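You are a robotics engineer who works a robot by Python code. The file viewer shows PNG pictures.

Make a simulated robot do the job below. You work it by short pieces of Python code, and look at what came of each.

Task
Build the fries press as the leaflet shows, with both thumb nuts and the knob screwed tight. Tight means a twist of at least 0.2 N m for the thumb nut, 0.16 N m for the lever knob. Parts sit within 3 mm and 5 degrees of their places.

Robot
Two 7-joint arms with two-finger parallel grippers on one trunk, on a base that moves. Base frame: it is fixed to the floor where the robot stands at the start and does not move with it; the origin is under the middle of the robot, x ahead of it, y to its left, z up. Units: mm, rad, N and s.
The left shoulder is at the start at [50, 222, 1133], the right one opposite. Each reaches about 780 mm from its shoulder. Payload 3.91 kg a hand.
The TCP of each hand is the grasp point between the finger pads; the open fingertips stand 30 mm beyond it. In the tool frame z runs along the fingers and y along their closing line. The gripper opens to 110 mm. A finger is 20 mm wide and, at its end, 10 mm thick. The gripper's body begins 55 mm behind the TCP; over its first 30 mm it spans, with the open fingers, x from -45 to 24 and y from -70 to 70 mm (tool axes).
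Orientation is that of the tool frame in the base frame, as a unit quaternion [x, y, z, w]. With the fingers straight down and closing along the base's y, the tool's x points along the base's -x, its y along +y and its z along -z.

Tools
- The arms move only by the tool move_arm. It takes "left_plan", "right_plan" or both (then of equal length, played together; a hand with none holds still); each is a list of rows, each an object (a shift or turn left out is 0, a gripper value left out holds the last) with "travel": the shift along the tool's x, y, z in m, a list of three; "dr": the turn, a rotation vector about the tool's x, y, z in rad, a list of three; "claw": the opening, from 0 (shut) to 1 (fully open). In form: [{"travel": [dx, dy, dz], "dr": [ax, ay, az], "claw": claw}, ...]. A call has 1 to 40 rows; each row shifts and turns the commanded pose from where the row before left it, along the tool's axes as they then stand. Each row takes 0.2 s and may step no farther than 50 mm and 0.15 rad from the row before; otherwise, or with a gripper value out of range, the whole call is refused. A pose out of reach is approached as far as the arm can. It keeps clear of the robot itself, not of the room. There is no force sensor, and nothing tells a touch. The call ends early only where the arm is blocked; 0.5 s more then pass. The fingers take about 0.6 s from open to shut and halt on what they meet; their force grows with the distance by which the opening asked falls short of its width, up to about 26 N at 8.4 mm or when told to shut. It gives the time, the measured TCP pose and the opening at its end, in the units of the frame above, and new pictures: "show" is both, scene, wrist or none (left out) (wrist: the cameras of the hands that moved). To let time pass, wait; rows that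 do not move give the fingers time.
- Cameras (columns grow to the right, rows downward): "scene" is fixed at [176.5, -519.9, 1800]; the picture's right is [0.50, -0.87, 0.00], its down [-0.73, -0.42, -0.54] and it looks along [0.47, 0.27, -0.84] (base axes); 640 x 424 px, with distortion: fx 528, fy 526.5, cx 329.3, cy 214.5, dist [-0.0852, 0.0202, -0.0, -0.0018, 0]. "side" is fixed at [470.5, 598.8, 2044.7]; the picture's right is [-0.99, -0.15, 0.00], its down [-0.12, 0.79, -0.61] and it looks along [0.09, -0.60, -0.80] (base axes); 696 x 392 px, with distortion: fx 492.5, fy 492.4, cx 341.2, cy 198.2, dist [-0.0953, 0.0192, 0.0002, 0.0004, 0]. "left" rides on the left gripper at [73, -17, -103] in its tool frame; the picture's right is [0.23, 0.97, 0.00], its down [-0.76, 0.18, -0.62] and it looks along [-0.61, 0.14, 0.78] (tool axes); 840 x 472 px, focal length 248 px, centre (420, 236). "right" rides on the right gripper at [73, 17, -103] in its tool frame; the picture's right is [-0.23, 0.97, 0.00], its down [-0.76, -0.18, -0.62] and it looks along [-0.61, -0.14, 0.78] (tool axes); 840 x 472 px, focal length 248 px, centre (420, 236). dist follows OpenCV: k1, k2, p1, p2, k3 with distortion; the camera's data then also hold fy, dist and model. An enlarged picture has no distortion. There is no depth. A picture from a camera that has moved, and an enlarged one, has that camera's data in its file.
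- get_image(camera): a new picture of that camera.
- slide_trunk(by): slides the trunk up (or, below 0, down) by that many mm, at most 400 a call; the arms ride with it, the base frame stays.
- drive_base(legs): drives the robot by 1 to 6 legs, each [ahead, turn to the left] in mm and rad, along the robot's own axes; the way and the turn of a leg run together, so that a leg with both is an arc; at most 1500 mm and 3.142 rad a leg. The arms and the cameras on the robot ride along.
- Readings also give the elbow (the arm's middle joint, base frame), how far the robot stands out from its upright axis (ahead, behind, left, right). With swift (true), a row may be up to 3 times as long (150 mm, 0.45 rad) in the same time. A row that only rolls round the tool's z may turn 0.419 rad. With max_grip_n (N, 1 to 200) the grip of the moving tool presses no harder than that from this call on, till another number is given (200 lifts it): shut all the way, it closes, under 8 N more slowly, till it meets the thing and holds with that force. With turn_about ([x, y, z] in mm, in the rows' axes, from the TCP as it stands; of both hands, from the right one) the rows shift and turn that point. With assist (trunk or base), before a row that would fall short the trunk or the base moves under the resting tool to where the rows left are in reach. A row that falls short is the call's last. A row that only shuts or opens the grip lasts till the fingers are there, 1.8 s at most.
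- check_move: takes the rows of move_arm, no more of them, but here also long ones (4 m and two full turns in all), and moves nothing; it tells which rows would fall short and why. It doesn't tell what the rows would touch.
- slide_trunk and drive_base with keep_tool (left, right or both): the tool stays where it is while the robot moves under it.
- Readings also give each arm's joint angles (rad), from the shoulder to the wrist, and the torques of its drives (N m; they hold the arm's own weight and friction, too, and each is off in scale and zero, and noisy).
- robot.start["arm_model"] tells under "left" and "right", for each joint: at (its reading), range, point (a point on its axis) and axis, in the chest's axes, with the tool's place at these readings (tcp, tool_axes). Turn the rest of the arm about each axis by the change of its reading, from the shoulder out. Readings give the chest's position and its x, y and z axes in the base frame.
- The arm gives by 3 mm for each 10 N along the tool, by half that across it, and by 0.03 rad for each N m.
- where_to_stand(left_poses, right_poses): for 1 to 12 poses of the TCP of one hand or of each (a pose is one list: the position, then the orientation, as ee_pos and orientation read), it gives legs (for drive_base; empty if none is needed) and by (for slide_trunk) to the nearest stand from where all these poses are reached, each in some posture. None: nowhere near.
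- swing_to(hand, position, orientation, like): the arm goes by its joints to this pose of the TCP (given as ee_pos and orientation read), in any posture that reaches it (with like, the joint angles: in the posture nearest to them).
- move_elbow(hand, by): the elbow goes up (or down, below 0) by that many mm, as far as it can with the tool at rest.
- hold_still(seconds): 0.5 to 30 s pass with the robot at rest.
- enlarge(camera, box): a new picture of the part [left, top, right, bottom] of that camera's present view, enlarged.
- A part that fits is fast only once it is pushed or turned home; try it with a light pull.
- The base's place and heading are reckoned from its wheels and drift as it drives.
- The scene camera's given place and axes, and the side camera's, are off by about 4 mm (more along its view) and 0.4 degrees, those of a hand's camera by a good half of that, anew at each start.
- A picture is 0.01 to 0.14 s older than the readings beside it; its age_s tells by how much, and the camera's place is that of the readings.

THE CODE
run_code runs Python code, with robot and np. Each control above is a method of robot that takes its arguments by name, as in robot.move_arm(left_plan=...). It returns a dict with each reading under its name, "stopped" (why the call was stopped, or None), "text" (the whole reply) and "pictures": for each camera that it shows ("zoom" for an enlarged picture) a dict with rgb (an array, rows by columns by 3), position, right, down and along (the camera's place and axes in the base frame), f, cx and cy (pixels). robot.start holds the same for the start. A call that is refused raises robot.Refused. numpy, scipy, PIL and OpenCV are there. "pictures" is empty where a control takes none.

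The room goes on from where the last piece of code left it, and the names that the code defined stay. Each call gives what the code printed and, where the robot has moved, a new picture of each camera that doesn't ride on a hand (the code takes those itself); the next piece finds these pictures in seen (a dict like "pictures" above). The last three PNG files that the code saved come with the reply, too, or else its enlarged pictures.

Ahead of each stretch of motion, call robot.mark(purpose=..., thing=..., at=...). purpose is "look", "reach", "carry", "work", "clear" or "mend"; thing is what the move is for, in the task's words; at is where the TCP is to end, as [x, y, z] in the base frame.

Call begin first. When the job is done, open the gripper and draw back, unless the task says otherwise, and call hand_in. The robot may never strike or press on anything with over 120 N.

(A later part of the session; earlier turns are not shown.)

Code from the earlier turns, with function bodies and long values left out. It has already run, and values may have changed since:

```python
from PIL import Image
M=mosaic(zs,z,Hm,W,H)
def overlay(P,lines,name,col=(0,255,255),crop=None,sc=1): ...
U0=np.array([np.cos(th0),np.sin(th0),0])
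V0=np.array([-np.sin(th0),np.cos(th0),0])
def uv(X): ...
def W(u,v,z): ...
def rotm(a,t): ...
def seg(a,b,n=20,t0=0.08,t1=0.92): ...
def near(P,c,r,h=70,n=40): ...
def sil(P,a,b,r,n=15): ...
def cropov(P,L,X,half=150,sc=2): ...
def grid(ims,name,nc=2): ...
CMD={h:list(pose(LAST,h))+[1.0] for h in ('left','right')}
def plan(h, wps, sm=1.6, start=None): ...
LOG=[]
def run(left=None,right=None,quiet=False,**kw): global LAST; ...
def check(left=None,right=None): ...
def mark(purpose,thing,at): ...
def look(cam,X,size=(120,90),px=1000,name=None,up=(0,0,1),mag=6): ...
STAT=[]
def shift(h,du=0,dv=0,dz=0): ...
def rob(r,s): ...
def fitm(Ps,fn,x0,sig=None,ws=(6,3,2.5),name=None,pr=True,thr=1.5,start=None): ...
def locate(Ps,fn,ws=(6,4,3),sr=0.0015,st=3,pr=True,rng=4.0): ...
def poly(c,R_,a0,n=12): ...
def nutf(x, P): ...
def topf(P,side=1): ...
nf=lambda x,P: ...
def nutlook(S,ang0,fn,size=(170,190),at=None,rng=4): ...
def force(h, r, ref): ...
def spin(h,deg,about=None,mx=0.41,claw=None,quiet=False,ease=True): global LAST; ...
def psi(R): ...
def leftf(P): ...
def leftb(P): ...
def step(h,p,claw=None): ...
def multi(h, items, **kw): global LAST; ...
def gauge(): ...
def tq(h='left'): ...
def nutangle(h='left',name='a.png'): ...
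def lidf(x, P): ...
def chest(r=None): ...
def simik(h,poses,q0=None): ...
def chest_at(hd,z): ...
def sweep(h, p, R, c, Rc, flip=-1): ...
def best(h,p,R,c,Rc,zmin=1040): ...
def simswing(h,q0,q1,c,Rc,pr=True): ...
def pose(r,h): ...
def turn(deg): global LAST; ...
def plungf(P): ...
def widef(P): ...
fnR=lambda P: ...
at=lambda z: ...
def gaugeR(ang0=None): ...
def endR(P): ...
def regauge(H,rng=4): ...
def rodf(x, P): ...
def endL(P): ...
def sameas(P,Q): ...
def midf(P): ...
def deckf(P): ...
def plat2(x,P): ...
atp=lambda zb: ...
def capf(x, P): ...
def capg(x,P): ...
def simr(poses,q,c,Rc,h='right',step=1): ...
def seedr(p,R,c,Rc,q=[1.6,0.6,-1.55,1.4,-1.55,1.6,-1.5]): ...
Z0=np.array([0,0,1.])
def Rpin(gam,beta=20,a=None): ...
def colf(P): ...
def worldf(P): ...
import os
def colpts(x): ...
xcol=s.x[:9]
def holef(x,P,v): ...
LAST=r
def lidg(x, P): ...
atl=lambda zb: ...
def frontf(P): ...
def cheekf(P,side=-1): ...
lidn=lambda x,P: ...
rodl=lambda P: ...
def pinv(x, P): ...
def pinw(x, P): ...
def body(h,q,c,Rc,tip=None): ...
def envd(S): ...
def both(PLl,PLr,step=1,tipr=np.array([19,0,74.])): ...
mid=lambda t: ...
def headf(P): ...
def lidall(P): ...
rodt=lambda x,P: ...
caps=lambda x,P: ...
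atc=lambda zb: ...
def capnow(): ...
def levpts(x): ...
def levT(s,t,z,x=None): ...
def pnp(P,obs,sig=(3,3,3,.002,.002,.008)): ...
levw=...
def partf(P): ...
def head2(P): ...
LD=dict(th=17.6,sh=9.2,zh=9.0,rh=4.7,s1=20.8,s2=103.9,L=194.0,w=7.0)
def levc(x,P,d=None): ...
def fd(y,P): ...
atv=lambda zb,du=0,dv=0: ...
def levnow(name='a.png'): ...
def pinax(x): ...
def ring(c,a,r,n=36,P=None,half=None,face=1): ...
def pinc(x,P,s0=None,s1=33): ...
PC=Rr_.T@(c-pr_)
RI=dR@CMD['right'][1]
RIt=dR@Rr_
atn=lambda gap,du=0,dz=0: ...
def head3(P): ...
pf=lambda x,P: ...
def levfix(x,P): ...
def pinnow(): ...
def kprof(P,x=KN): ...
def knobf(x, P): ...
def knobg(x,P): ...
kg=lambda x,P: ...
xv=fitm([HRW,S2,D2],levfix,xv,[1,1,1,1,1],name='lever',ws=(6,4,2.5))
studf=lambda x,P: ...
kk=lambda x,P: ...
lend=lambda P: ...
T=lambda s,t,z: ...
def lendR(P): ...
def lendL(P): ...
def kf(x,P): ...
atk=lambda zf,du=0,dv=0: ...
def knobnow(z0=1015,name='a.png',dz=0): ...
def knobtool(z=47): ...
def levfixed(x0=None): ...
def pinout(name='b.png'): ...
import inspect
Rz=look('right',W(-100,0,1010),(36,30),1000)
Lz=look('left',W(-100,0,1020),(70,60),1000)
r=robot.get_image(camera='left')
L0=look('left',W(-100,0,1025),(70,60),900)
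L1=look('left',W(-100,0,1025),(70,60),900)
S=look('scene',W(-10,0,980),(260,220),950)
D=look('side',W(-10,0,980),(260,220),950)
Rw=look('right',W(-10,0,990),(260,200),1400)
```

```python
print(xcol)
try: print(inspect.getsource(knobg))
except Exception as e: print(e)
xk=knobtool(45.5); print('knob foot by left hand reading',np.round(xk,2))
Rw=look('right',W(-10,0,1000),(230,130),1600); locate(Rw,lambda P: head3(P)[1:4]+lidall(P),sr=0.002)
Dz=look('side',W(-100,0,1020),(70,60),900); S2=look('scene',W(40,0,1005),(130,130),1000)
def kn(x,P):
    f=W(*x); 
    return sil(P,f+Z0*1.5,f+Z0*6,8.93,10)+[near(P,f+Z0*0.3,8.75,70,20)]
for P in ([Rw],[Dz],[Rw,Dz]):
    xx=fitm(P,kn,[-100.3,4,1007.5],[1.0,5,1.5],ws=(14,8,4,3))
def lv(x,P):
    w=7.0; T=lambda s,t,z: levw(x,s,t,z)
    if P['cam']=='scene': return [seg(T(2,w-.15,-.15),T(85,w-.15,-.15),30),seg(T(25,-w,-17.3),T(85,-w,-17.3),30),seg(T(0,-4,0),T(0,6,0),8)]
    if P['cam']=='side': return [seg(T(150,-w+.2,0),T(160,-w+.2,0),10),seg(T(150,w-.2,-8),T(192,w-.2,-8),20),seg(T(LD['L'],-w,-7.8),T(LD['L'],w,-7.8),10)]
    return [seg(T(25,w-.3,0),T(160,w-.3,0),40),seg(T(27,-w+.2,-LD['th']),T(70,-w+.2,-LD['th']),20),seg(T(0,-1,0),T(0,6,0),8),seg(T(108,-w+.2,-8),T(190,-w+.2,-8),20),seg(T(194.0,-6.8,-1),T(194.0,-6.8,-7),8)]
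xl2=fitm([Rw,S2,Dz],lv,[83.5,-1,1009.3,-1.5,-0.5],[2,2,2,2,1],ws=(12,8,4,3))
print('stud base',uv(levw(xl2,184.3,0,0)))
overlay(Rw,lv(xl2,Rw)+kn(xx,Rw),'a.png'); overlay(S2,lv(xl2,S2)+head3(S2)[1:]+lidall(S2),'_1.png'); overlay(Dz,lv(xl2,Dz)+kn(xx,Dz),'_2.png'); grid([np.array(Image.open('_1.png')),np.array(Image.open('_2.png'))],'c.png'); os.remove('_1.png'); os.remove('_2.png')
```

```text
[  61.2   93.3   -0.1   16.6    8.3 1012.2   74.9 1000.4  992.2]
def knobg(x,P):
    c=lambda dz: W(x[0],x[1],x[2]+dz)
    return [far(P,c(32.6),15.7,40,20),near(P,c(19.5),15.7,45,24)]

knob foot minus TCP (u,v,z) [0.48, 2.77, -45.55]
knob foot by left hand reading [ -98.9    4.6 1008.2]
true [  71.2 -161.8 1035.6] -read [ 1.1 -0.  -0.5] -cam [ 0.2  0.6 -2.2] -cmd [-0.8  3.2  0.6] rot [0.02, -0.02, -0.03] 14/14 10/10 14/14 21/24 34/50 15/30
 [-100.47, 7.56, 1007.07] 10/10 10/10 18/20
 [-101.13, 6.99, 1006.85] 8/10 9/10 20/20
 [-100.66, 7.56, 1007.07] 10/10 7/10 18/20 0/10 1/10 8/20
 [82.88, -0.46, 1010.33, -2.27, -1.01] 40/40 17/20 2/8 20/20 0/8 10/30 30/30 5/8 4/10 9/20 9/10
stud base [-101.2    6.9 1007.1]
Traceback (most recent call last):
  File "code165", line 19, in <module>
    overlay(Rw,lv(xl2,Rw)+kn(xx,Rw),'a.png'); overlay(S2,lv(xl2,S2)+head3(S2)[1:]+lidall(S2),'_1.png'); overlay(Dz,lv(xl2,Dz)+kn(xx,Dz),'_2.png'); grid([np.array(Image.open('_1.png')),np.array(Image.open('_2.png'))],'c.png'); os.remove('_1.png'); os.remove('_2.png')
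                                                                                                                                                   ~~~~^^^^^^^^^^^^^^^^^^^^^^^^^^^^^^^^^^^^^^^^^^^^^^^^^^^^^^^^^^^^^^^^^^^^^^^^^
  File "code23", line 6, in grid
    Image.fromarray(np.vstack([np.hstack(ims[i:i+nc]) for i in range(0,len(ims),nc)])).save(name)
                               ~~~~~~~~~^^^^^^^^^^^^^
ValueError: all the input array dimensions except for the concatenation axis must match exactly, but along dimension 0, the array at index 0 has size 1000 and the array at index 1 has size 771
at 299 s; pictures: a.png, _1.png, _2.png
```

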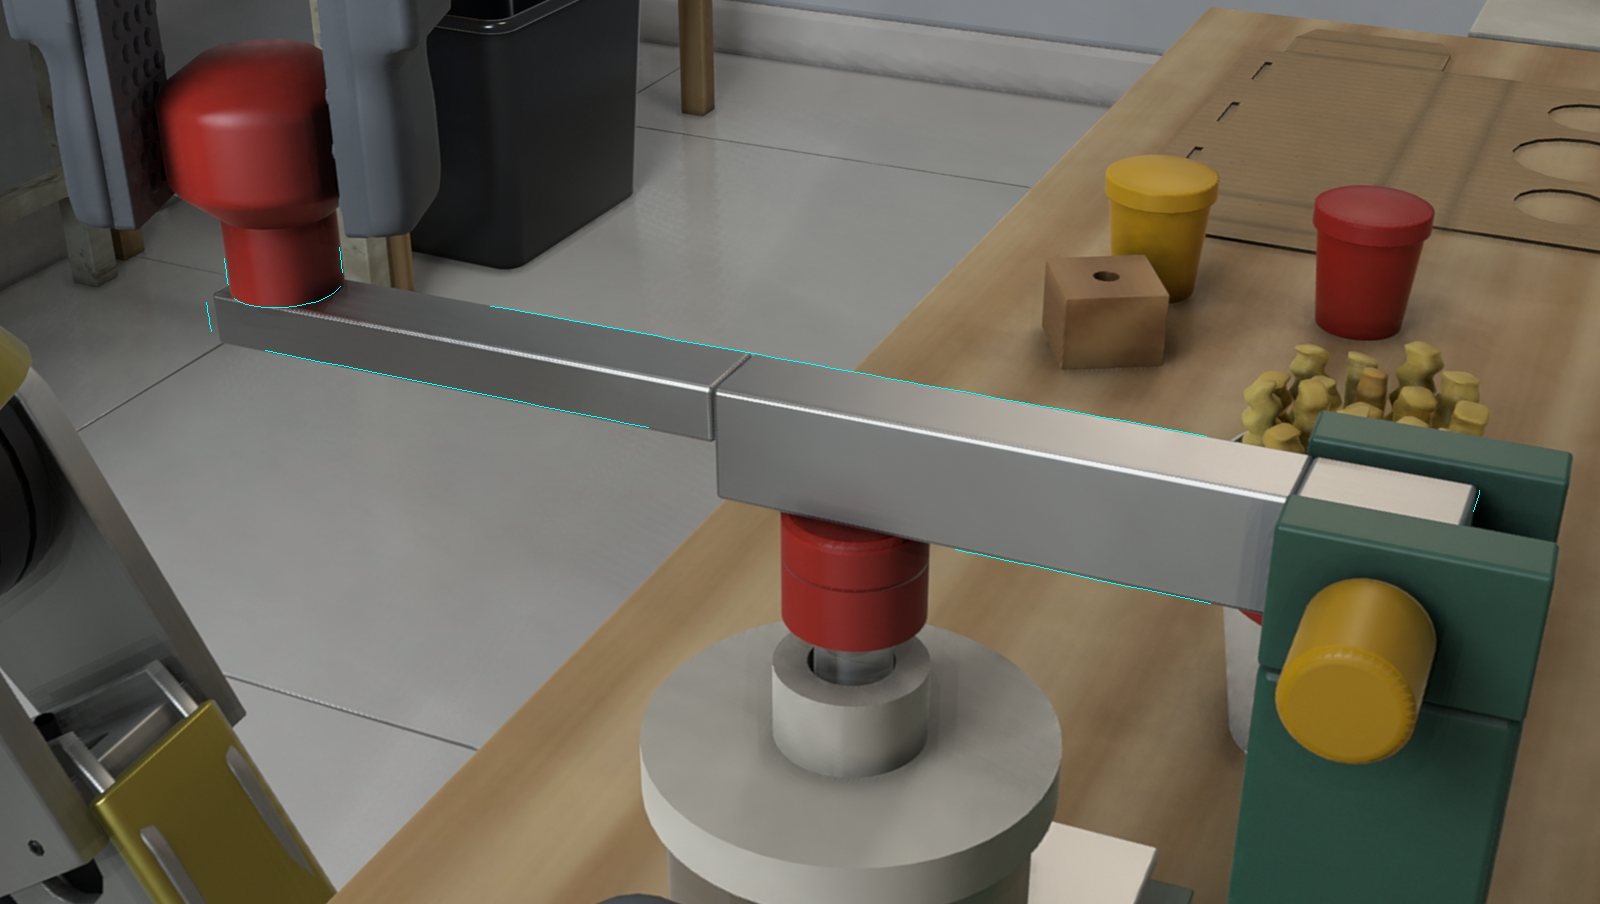

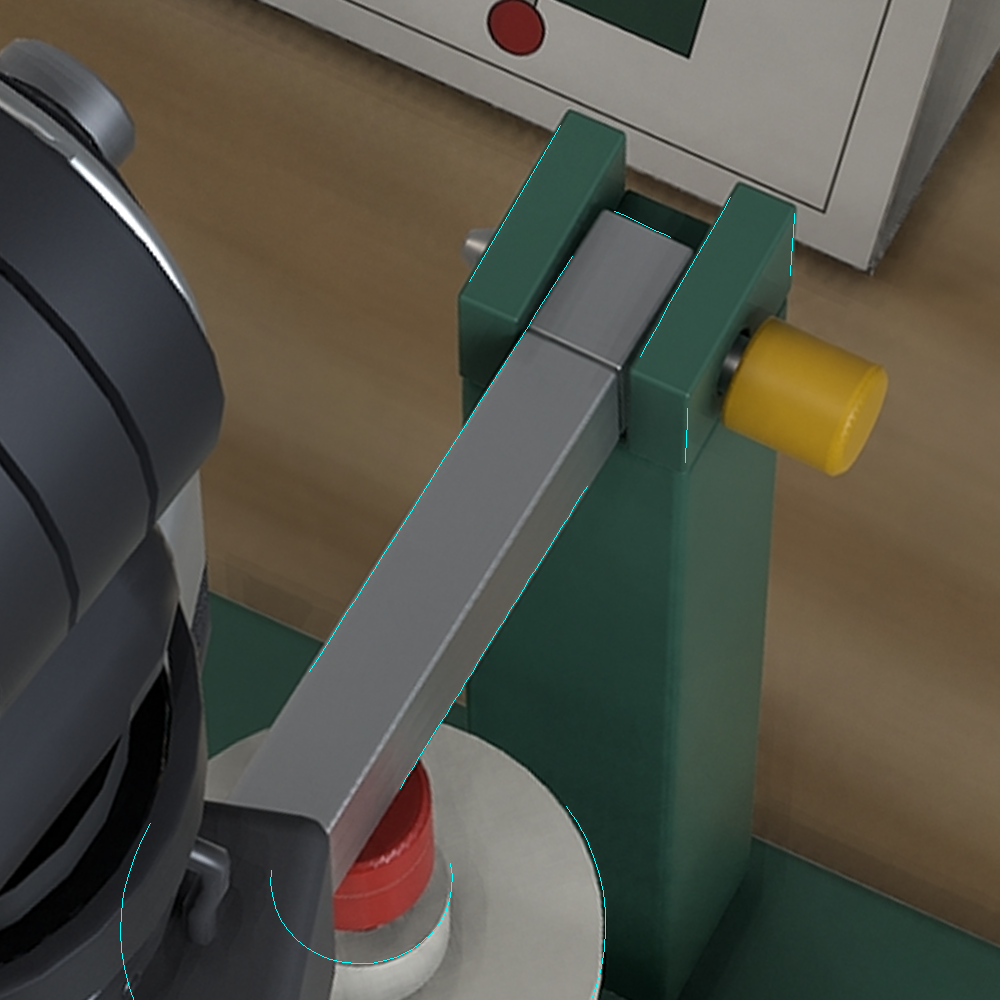

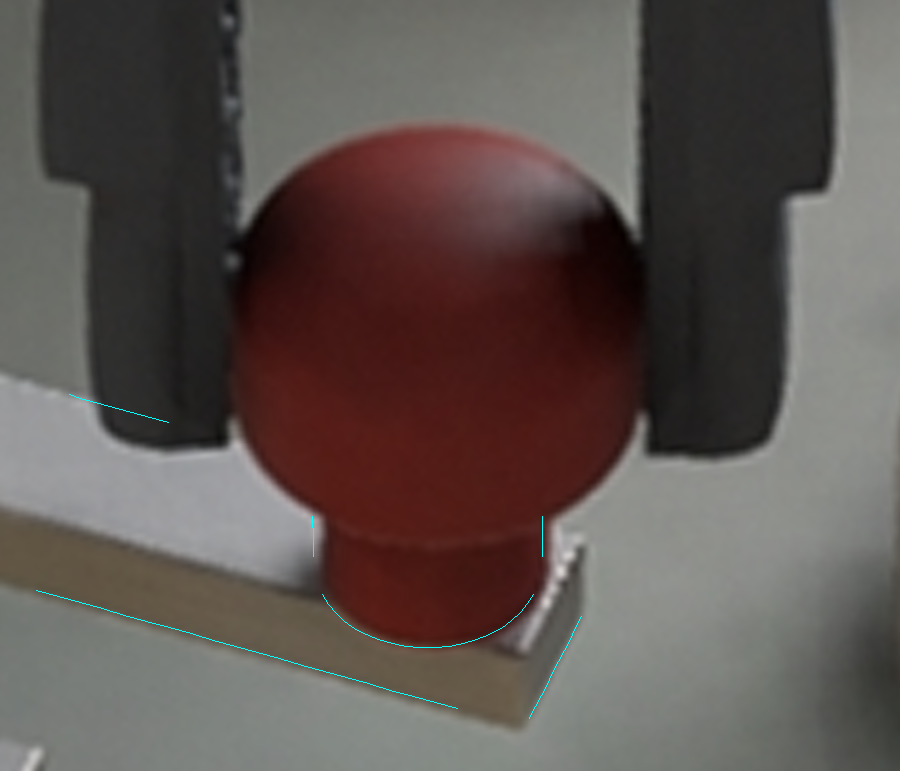

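```python
for f in ('_1.png','_2.png'):
    if os.path.exists(f): os.remove(f)
print(type(M), getattr(M,'shape',None))
im=Image.fromarray(np.asarray(M).astype(np.uint8)); s=1900/max(im.size); im.resize((int(im.size[0]*s),int(im.size[1]*s)),Image.LANCZOS).save('a.png')
print('RI',np.round(np.array([[RI[:,i]@a for a in (U0,V0,Z0)] for i in range(3)]),3)); print('PC',PC, 'RIt',np.round(np.array([[RIt[:,i]@a for a in (U0,V0,Z0)] for i in range(3)]),3))
print(uv(atn(0)), uv(atn(2.4)))
for r,c in LOG:
    if 195<r['time']<232: print(r['time'],np.round(uv(c['right'][0]),1),c['right'][2],r['right_finger_gap'],np.round(uv(r['right_ee_pos']),1),r['right_joint torques'])
```

```text
<class 'numpy.ndarray'> (1300, 1800, 3)
RI [[ 0.   0.3  0.9]
 [ 1.  -0.  -0. ]
 [ 0.   0.9 -0.3]]
PC [ 5.   0.  35.2] RIt [[ 0.   0.3  0.9]
 [ 1.  -0.  -0. ]
 [ 0.   0.9 -0.3]]
[  74.7  -51.6 1007.3] [  74.7  -54.  1007.3]
202.3 [286.7 -68.  870.3] 0.4 44.9 [286.8 -70.  870.1] [14.11, 1.68, 4.34, 1.25, -0.08, -0.07, -0.06]
203.6 [286.7 -68.  840.8] 0.33 36.1 [285.7 -71.6 841.5] [13.74, 1.55, 4.15, 0.43, -0.1, -0.11, -0.04]
204.1 [286.7 -68.  840.8] 0.0 22.9 [285.7 -71.7 841.2] [14.18, 2.64, 4.43, 0.96, -0.05, -0.06, -0.1]
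207.4 [  -4.8   -0.1 1033.4] 0.0 22.9 [  -6.1   -3.3 1032.5] [7.52, 0.06, 3.76, -1.35, -0.2, -0.07, -0.1]
208.7 [  -4.8   -0.1 1018.4] 0.0 22.9 [  -4.8   -1.6 1018.1] [7.35, -0.45, 4.05, -0.55, -0.21, 0.01, -0.05]
210.0 [ -5.1   0.  989.9] 0.0 22.9 [ -5.   -0.1 989.9] [7.79, 0.4, 3.98, -0.26, -0.2, -0.01, -0.07]
210.8 [ -5.1   0.  984.9] 0.0 22.9 [ -5.5  -0.9 986. ] [6.82, 0.54, 3.21, -0.42, -0.39, 0.14, -0.1]
211.5 [ -5.1   0.  981.4] 0.0 22.9 [ -5.7  -0.8 986. ] [3.99, -0.01, 1.27, -0.06, -0.1, -0.44, 0.02]
212.2 [ -5.1   0.  986.2] 0.34 36.9 [ -5.3  -1.3 986.1] [7.08, 0.53, 3.76, -0.34, -0.18, 0.01, -0.1]
216.1 [-75.  462.4 906. ] 0.32 36.0 [-74.3 459.4 905.3] [13.32, -0.86, 5.17, 1.27, -0.18, -0.25, -0.06]
217.7 [-72.3 461.7 875. ] 0.25 27.3 [-72.9 462.5 875.3] [13.66, -1.7, 4.98, 1.22, -0.15, -0.16, -0.02]
218.3 [-72.3 461.7 875. ] 0.0 14.8 [-73.  462.6 875.5] [13.01, -1.47, 4.79, 1.04, -0.18, -0.19, -0.05]
220.3 [ -72.3  441.7 1015. ] 0.0 14.8 [ -73.1  442.2 1014.1] [13.51, 0.17, 4.93, 0.22, -0.21, -0.22, -0.03]
226.8 [  72. -150. 1025.] 0.0 14.8 [  74.3 -150.4 1024.9] [10.98, 4.09, 5.54, 1.31, 0.89, 0.04, -0.06]
228.2 [  72. -150. 1025.] 0.0 14.8 [  74.3 -150.3 1024.9] [11.16, 3.98, 5.51, 1.89, 0.91, -0.03, -0.06]
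229.0 [  72. -150. 1025.] 0.0 14.8 [  73.2 -148.8 1022.9] [10.84, 3.88, 5.13, 1.48, 0.9, -0.13, -0.09]
229.6 [  72. -150. 1025.] 0.0 14.8 [  72.9 -148.8 1022.8] [11.21, 3.9, 5.39, 1.48, 0.91, -0.11, -0.08]
230.3 [  72. -150. 1025.] 0.0 14.8 [  73.8 -149.1 1022.8] [11.38, 4.53, 5.53, 1.62, 0.9, -0.16, -0.07]
at 299 s; pictures: a.png
```

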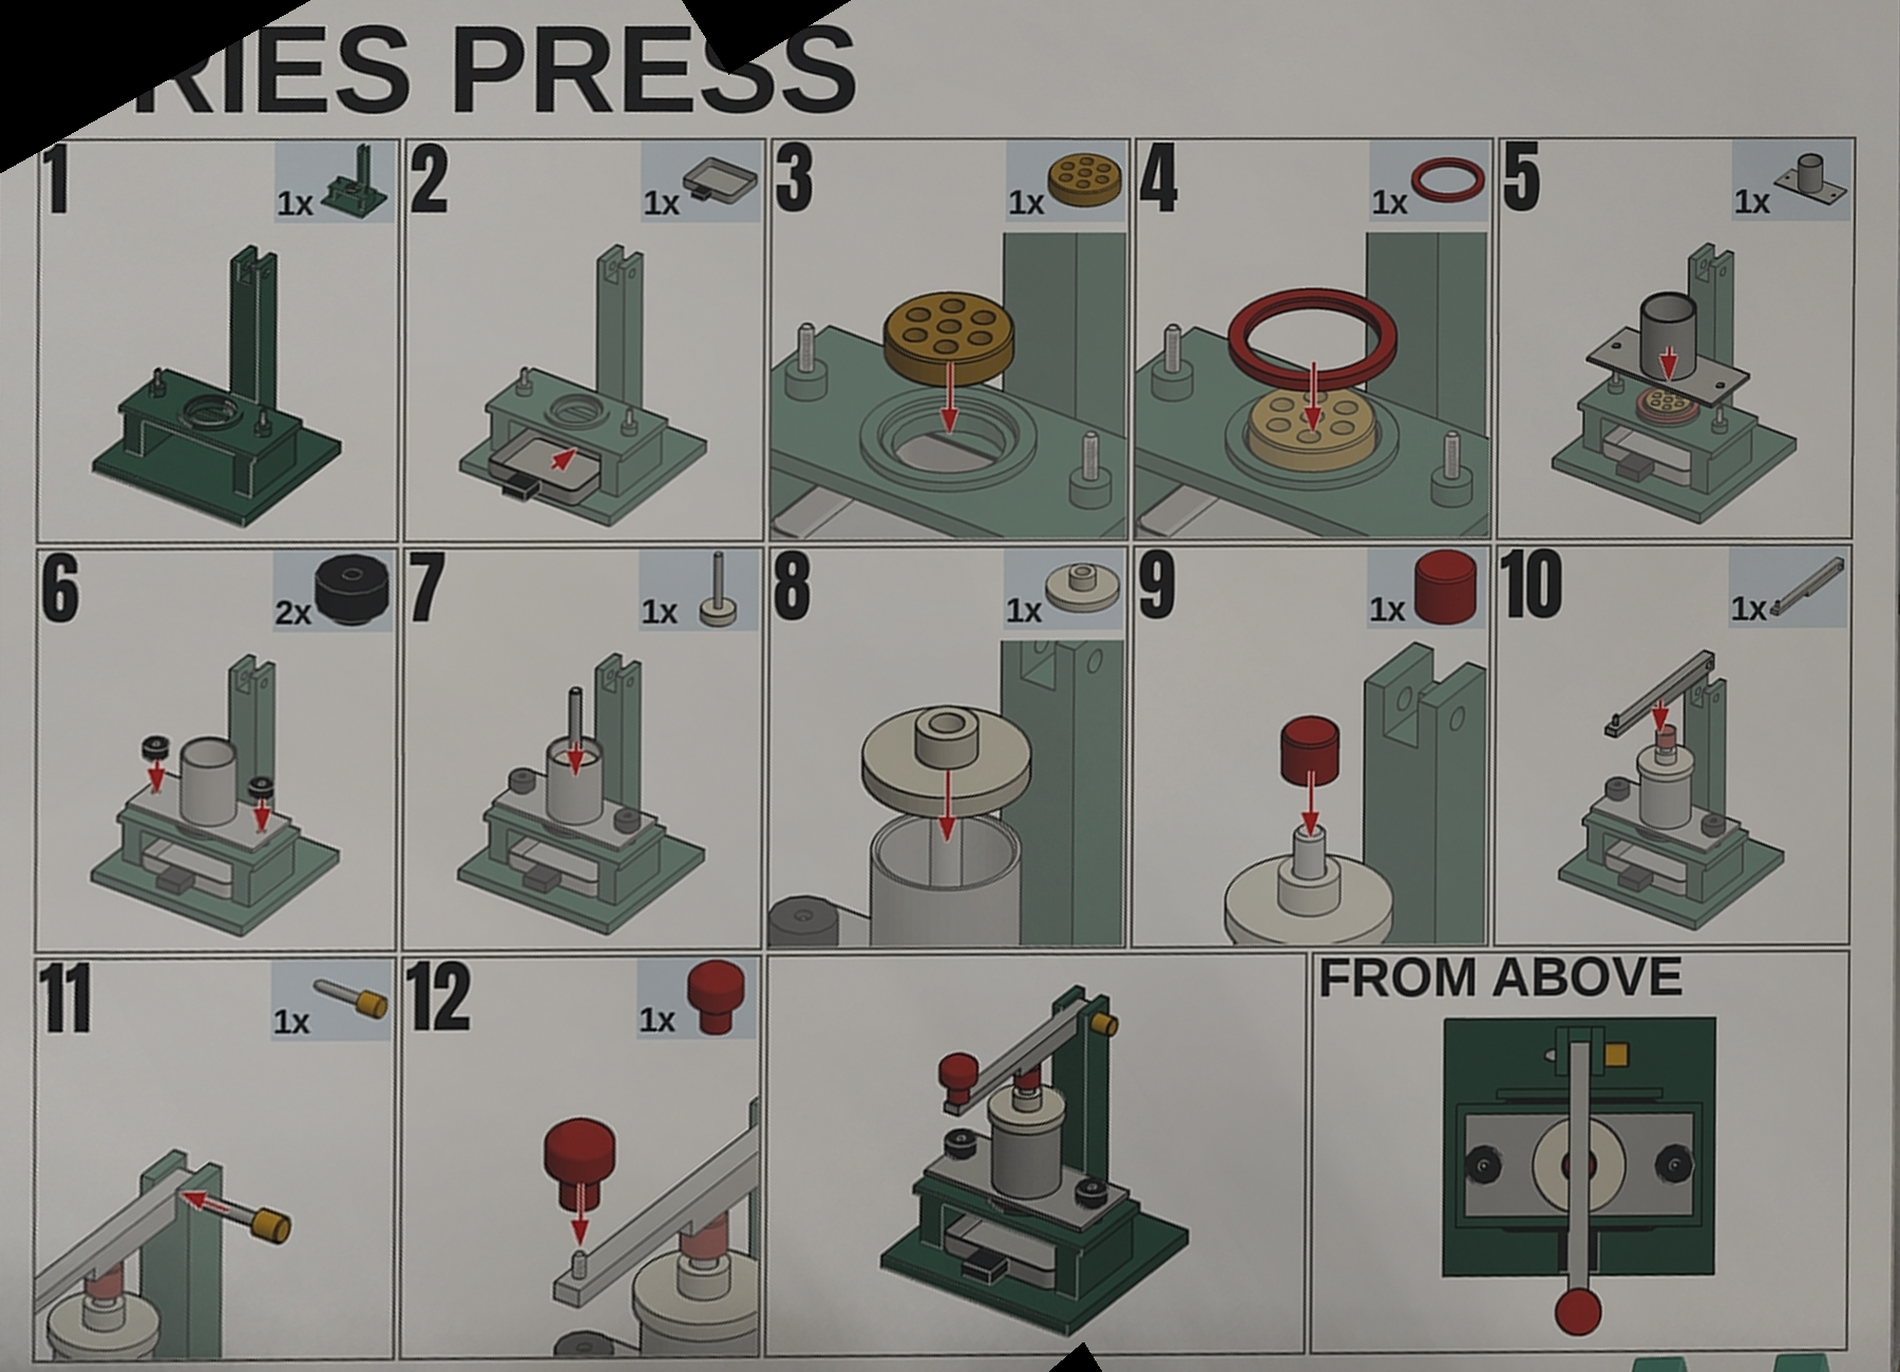

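```python
p=shift('left',dv=-6.3); R=CMD['left'][1]@rotm([0,0,1],np.radians(-2.5))
mark('mend','lever',p)
run(left=plan('left',[(p,R,None,4)],sm=1.0)); print(LAST['left_joint torques'])
def levnow(x0,name='a.png'):
    Rw=look('right',W(-10,0,1000),(230,130),1600); locate(Rw,lambda P: head3(P)[1:4]+lidall(P),sr=0.002)
    Dz=look('side',W(-100,0,1020),(70,60),900); S2=look('scene',W(40,0,1005),(130,130),900)
    xx=fitm([Rw],kn,[-100.3,x0[1]-184.3*np.sin(np.radians(x0[3])),1007.5],[1.0,5,1.5],ws=(14,8,4,3),name='knob right')
    xd=fitm([Dz],kn,[-100.6,xx[1],xx[2]],[1.0,5,0.7],ws=(14,8,4,3),name='knob side')
    xl=fitm([Rw,S2,Dz],lv,x0,[2,2,2,2,1],ws=(12,8,4,3),name='lever'); print('stud base',uv(levw(xl,184.3,0,0)),'at hole',uv(levw(xl,8.5,0,-8.6)))
    overlay(Rw,lv(xl,Rw)+kn(xx,Rw),name); overlay(S2,lv(xl,S2)+head3(S2)[1:],'_1.png'); overlay(Dz,lv(xl,Dz)+kn(xd,Dz),'_2.png')
    grid([np.array(Image.open('_1.png'))[:770],np.array(Image.open('_2.png'))[:770]],'c.png'); os.remove('_1.png'); os.remove('_2.png'); return xl
xl3=levnow([83,-0.2,1010,-0.2,-0.8]); x=pinout()
```

```text
left t 299.6 at [-100.6   -5.3 1055. ] err [-0.9  0.8  1.2] rot [0.08, 0.08, 0.02] gap 30.5 q [1.99, -0.12, -1.57, 1.6, 1.99, -1.51, 0.44] elb [ -86.  285. 1253.] tq7 -0.1
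  base [224.1, -210.6, -0.294] chest [225.2, -209.4, 1134.2] stopped None
[7.36, 1.91, 7.28, -1.36, 0.37, 0.43, -0.1]
true [  71.2 -162.  1035.6] -read [ 1.  -0.  -0.4] -cam [ 0.1  0.6 -2.1] -cmd [-0.8  3.   0.6] rot [0.03, -0.01, -0.03] 14/14 10/10 14/14 19/24 35/50 15/30
knob right [-100.75, 0.72, 1007.3] 10/10 10/10 18/20
knob side [-101.97, 1.49, 1007.12] 10/10 10/10 19/20
lever [82.43, -0.26, 1010.24, -0.43, -1.09] 40/40 17/20 0/8 13/20 0/8 21/30 28/30 8/8 0/10 20/20 10/10
stud base [-101.8    1.1 1006.8] at hole [  74.1   -0.2 1001.5]
pin head gap 2.54 [73.78, -19.29, 1001.24, 0.08, -0.14] score 82
at 300 s; pictures: scene, side, a.png, c.png, b.png
```

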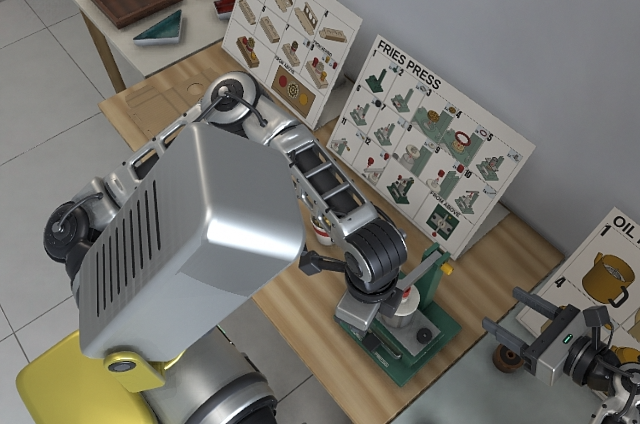

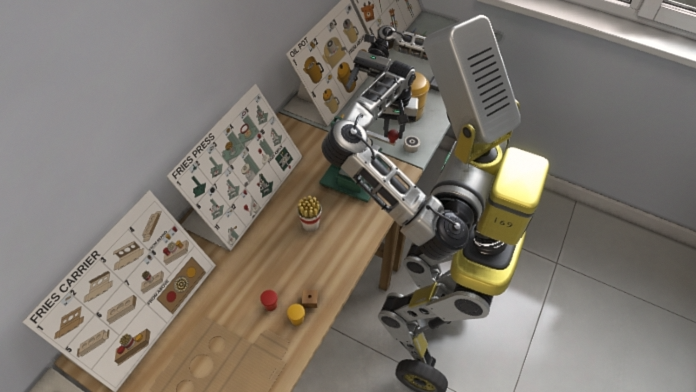

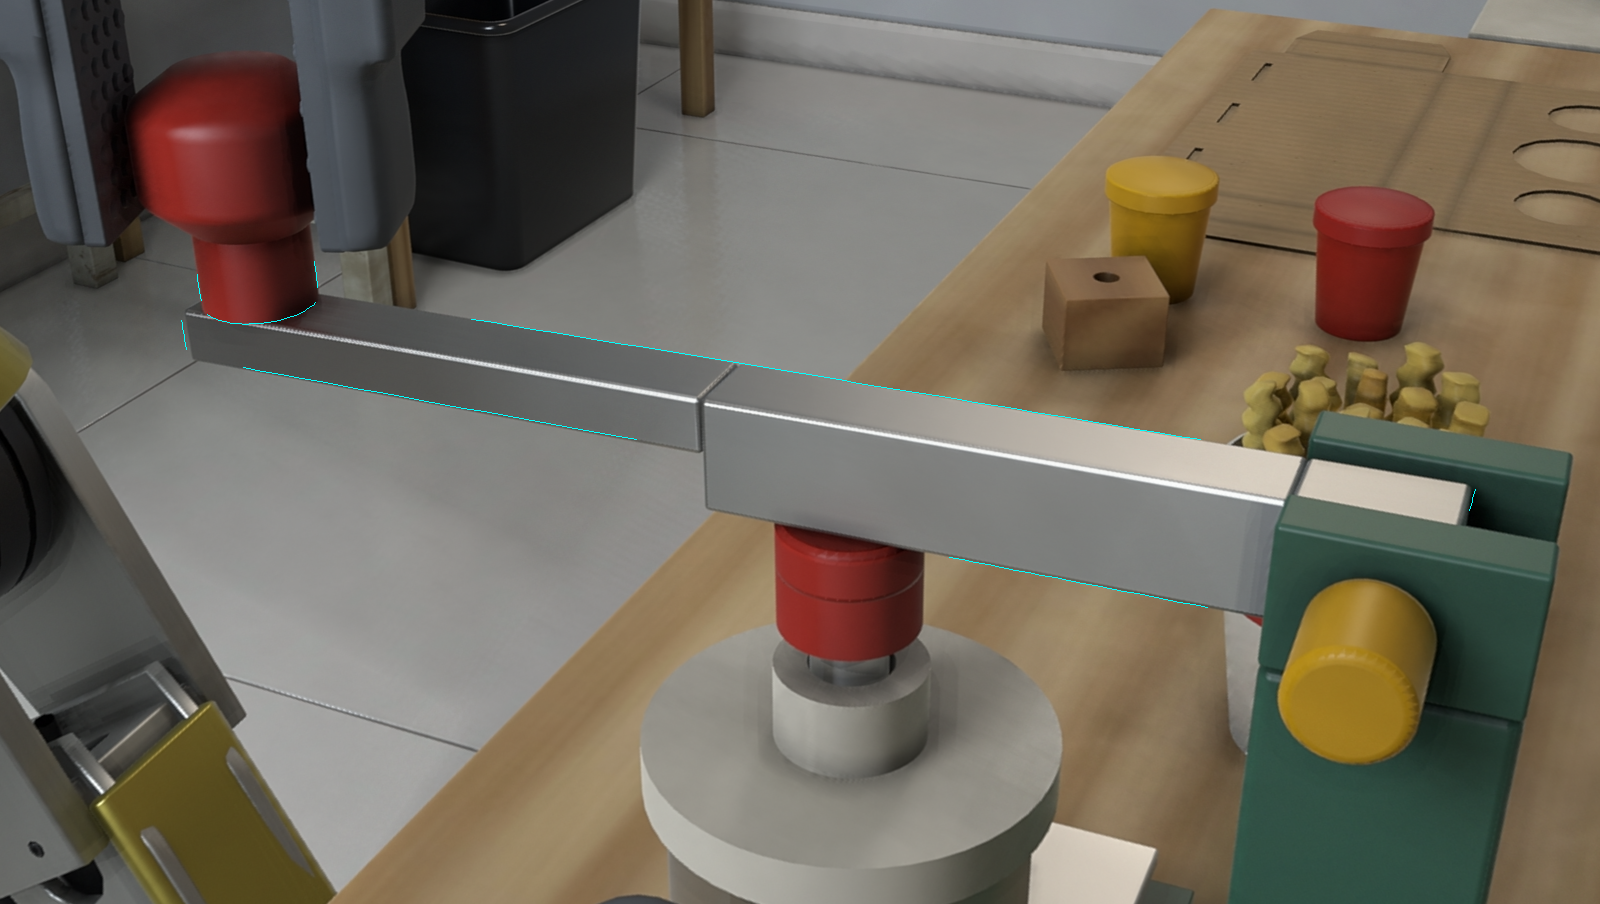

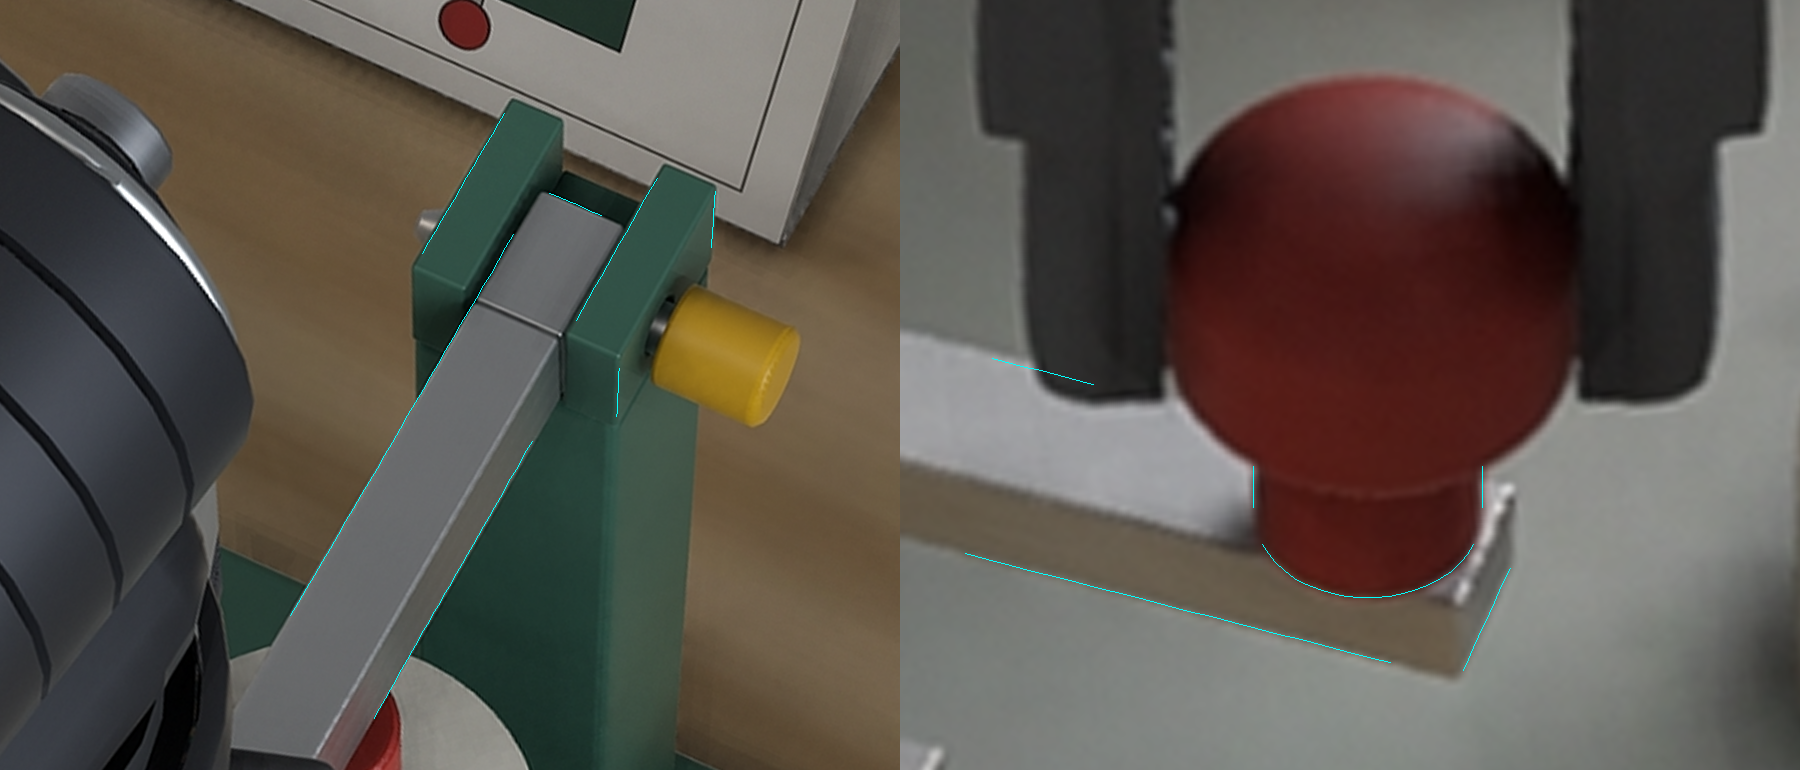

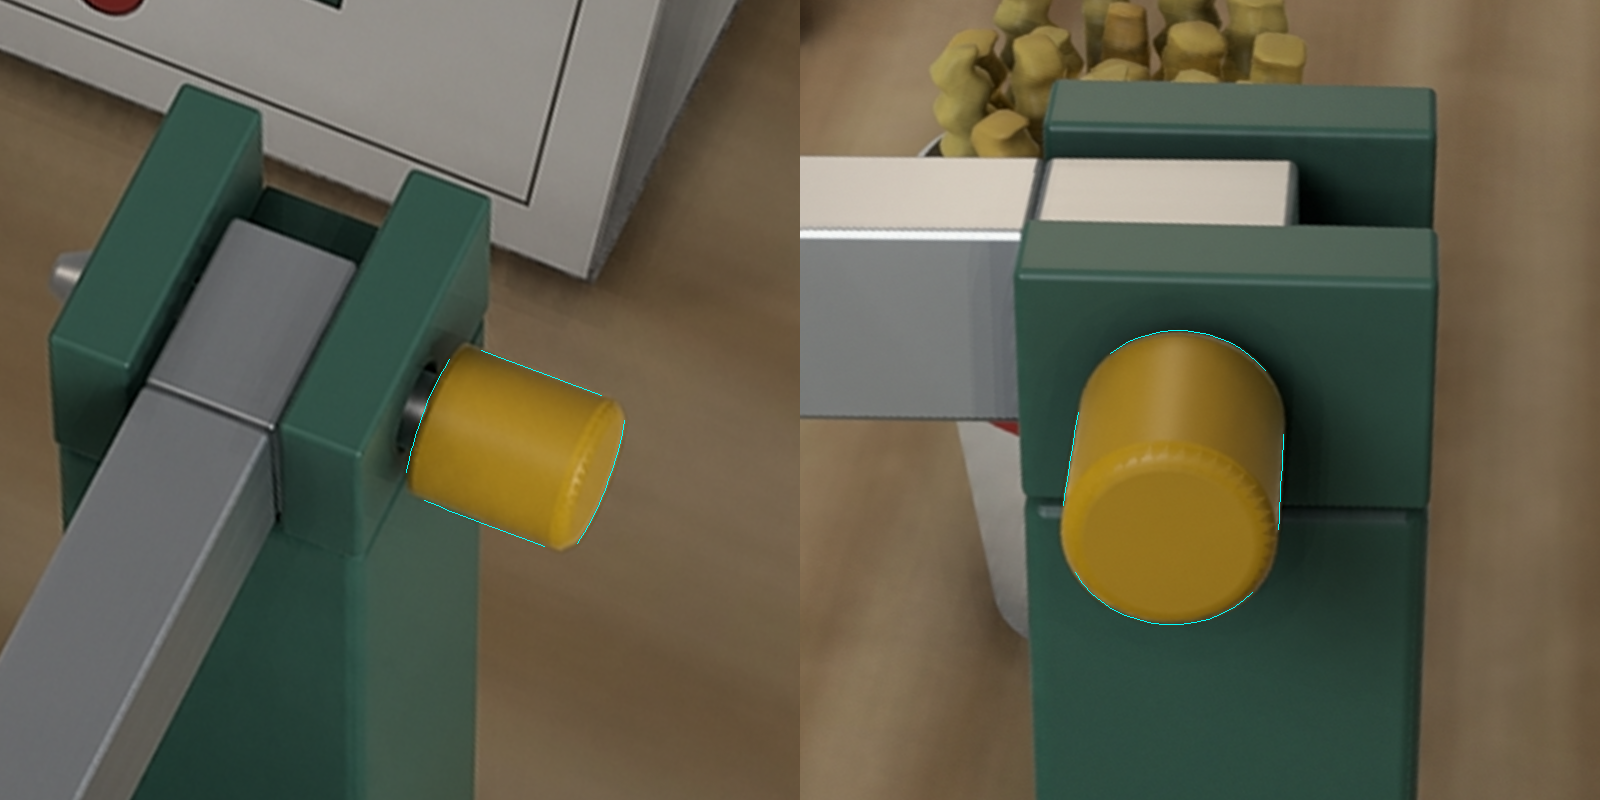

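```python
for s in STAT[-40:]:
    if s[0]=='right' and uv(s[1])[1]>-120 and uv(s[1])[2]>995 and abs(uv(s[1])[0]-74)<10: print(uv(s[1]), uv(s[1])-uv(s[6][0]))
E=np.array([9,0,30.]); 
def tipat(u,v,z): return W(u,v,z)-RI@E
off=-0.8*U0+3.0*V0+0.6*Z0
pre=tipat(74.6,-36.9-6,1000.3)-off; mid=pre-V0*22+Z0*4
PLr=plan('right',[(mid,RI,0.0,32),(pre,RI,0.0,14)])
PLl=plan('left',[(shift('left',du=1.2,dv=-0.7,dz=2.0),None,None,0.8)],sm=1.0)
print(uv(pre),len(PLr),len(PLl)); both(PLl,PLr,2,tipr=np.array([0,0,30.]))
if check(left=PLl,right=PLr):
    mark('mend','pin',pre); run(left=PLl,right=PLr); FREE=LAST
    print(LAST['left_joint torques'],LAST['right_joint torques'])
    H=look('right',W(50,-25,995),(170,140),1400); pr_,Rr_=locate(H,lambda P: head3(P)[1:4]+lidall(P),sr=0.002); print('tip edge',uv(pr_+Rr_@E))
    overlay(H,head3(H)[1:4]+lidall(H)+[seg(pr_+Rr_@np.array([9,-10,30.]),pr_+Rr_@np.array([9,10,30.]),10,0,1)],'a.png')
    S=look('scene',W(75,-25,1000),(110,110),900); D=look('side',W(75,-25,1000),(110,110),900)
    Eg=[seg(pr_+Rr_@np.array([9,-10,30.]),pr_+Rr_@np.array([9,10,30.]),10,0,1)]
    grid([cropov(P,Eg,W(75,-25,1000),450,1) for P in (S,D)],'b.png')
```

```text
[  75.   -98.7 1007.8] [ 0.4 -0.6  0.5]
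[  73.4  -52.  1006.8] [-1.4 -0.4 -0.5]
[  73.6  -51.8 1007. ] [-2.1 -2.4 -0.7]
[  75.   -77.2 1001.2] 6 5
0 L [-100.   -6. 1054.] [2.0, -0.1, -1.6, 1.6, 2.0, -1.5, 0.4] 0 ('barrel', 56) R [  72. -157. 1031.] [1.0, 1.1, -0.9, 1.4, -0.6, 1.4, -1.4] 0 ('pot', 51) gap 138
2 L [ -99.   -7. 1055.] [2.0, -0.1, -1.6, 1.6, 2.0, -1.5, 0.4] 0 ('barrel', 56) R [  74. -110. 1010.] [1.0, 1.1, -0.9, 1.5, -0.7, 1.3, -1.4] 0 ('pot', 36) gap 138
4 L [ -98.   -7. 1056.] [2.0, -0.1, -1.6, 1.6, 2.0, -1.5, 0.4] 0 ('barrel', 56) R [  75.  -81. 1002.] [1.0, 1.0, -0.9, 1.5, -0.7, 1.2, -1.4] 0 ('col', 23) gap 138
5 L [ -98.   -7. 1056.] [2.0, -0.1, -1.6, 1.6, 2.0, -1.5, 0.4] 0 ('barrel', 56) R [  75.  -77. 1001.] [1.0, 1.0, -0.9, 1.5, -0.7, 1.2, -1.3] 0 ('col', 19) gap 136
6 rows: every row is in reach
left t 301.7 at [ -98.6   -5.8 1055.2] err [-0.1  1.  -0.6] rot [0.24, 0.41, 0.18] gap 30.5 q [1.99, -0.12, -1.57, 1.59, 1.99, -1.52, 0.44] elb [ -81.  282. 1252.] tq7 -0.13
right t 301.7 at [  75.2  -75.8 1001.3] err [0.2 1.4 0.1] rot [-0.22, 0.13, -0.01] gap 0.0 q [0.96, 1.02, -0.93, 1.54, -0.71, 1.21, -1.34] elb [-199. -352. 1050.] tq7 -0.03
  base [224.1, -210.6, -0.294] chest [225.2, -209.4, 1134.2] stopped None
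[8.26, 1.8, 7.7, -1.8, -0.08, 0.24, -0.13] [11.07, 4.04, 5.77, 1.66, 0.87, -0.11, -0.03]
true [  74.   -77.2 1000.7] -read [-1.2 -1.4 -0.6] -cam [-0.4 -1.1 -0.2] -cmd [-1.   0.  -0.5] rot [0.02, -0.03, -0.01] 14/14 10/10 14/14 22/24 35/50 28/30
tip edge [ 74.5 -45.9 999.1]
at 302 s; pictures: scene, side, a.png, b.png
```

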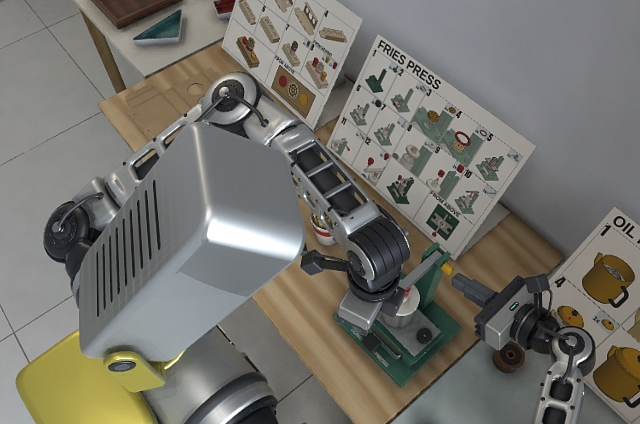

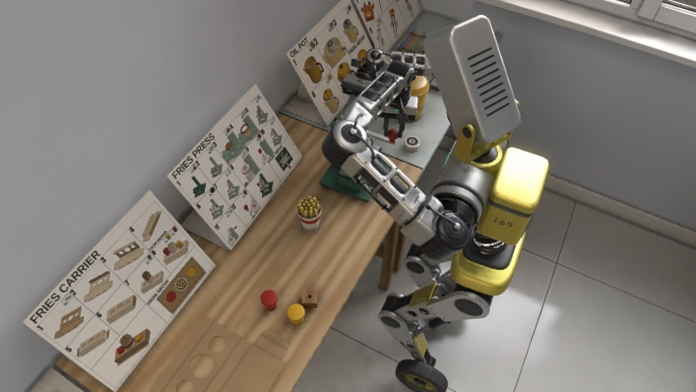

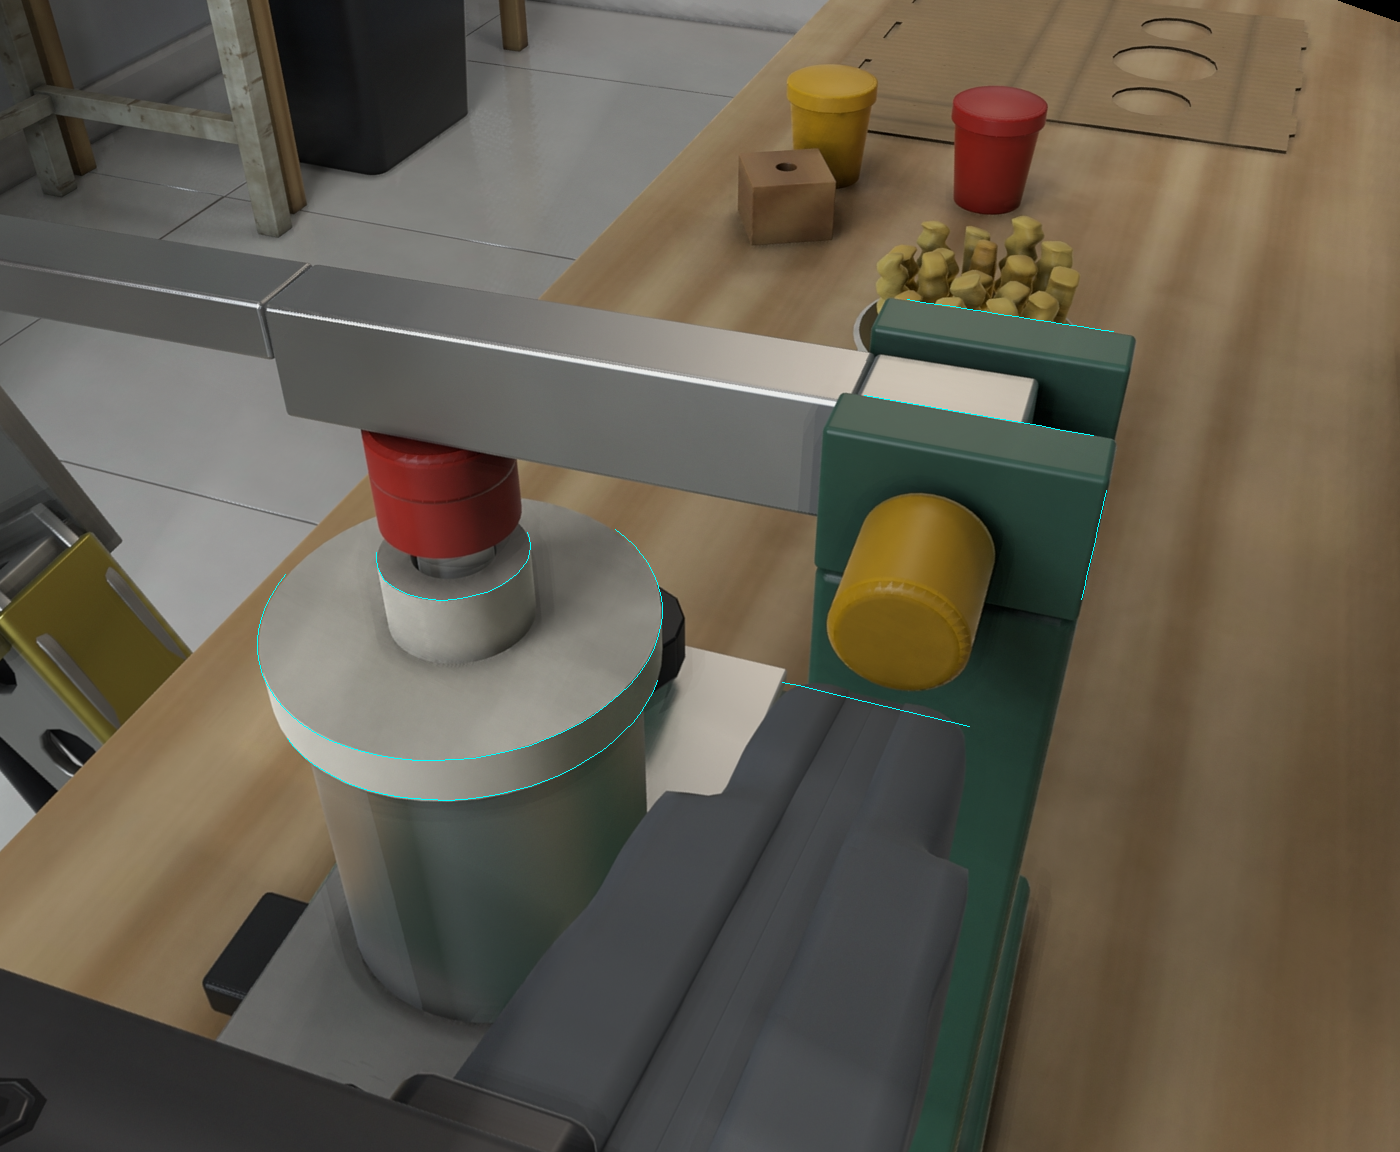

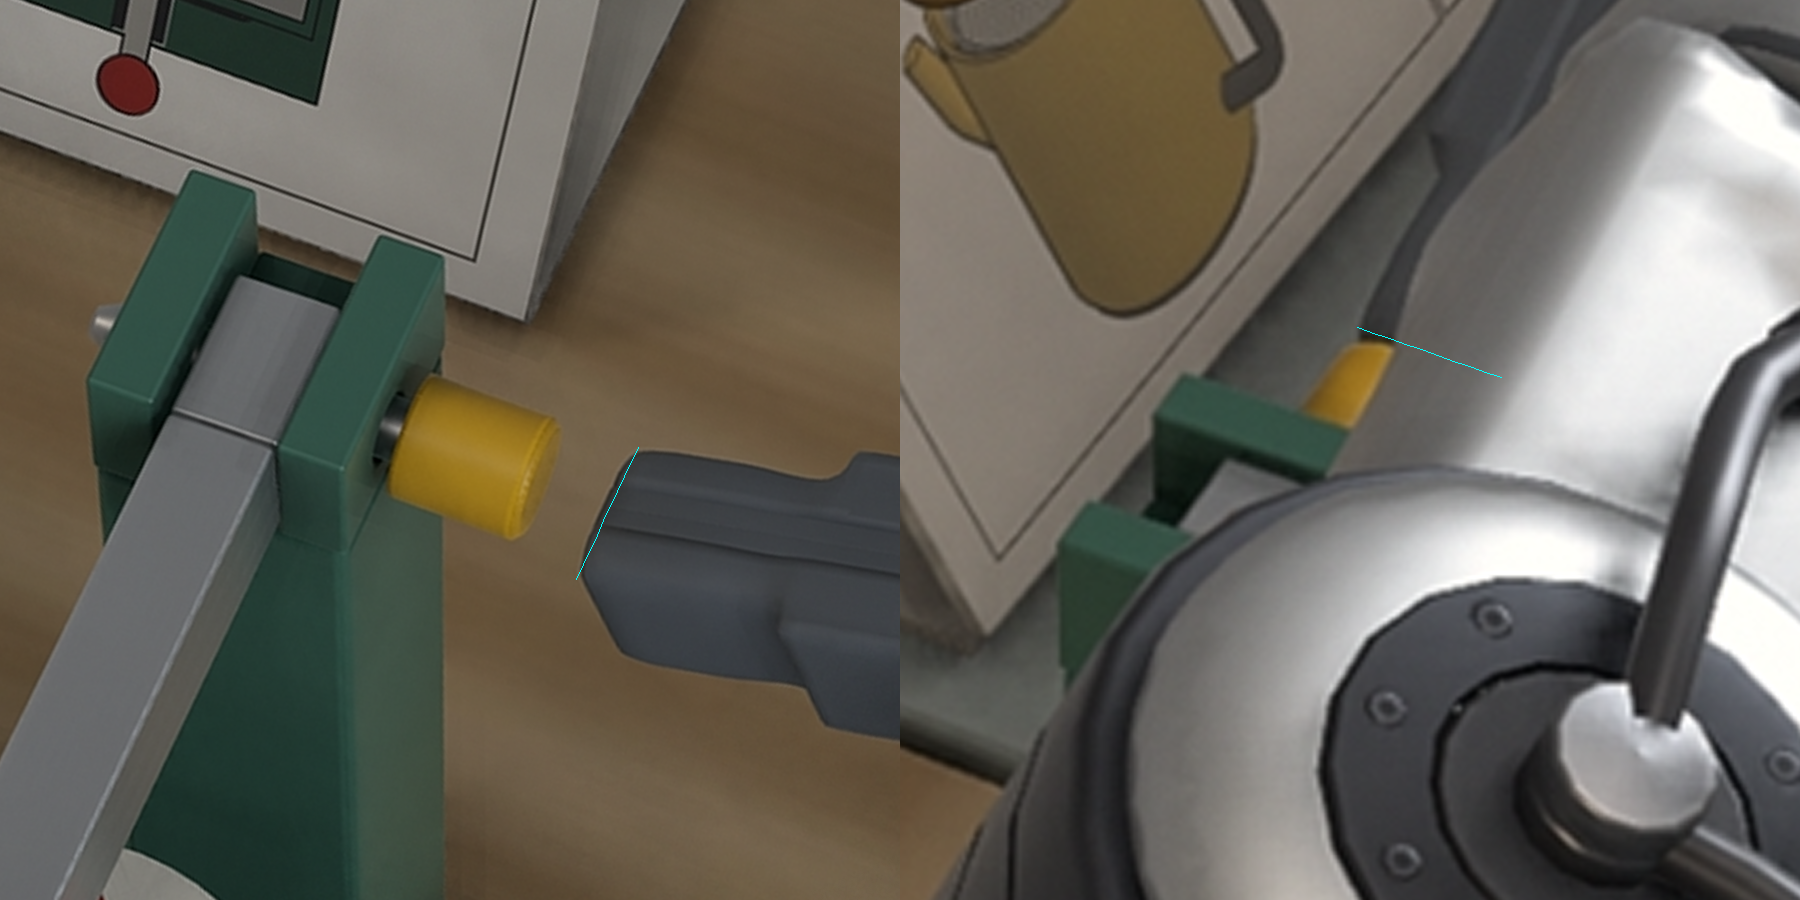

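```python
p=shift('right',dv=11.2,dz=1.0); mark('work','pin',p)
run(right=plan('right',[(shift('right',dv=7,dz=1.0),None,None,5),(p,None,None,2.2)],sm=1.0))
f=force('right',LAST,FREE); print('force',np.round([f@U0,f@V0,f[2]],1))
def pinlook():
    H=look('right',W(50,-25,995),(170,140),1400); pr_,Rr_=locate(H,lambda P: head3(P)[1:4]+lidall(P),sr=0.002); print('tip edge',uv(pr_+Rr_@E))
    S=look('scene',W(75,-10,1000),(70,70),900); Hz=look('right',W(75,-20,1000),(70,70),900); sameas(Hz,H)
    grid([cropov(P,head3(P)[1:],W(75,-10,1000),450,1) for P in (S,Hz)],'a.png')
pinlook()
```

```text
right t 302.9 at [  73.6  -65.3 1003.8] err [-1.4  0.7  1.6] rot [-0.22, 0.13, -0.01] gap 0.0 q [0.96, 1.01, -0.94, 1.56, -0.72, 1.18, -1.31] elb [-195. -351. 1045.] tq7 0.03
  base [224.1, -210.6, -0.294] chest [225.1, -209.5, 1134.2] stopped None
force [-0.2 -4.6  1. ]
true [  73.6  -66.7 1002.5] -read [ 0.  -1.4 -1.3] -cam [-0.6 -0.8 -1.3] -cmd [-1.3 -0.7  0.3] rot [0.01, -0.02, -0.01] 13/14 10/10 14/14 20/24 36/50 28/30
tip edge [  74.1  -35.4 1000.9]
at 303 s; pictures: scene, side, a.png
```

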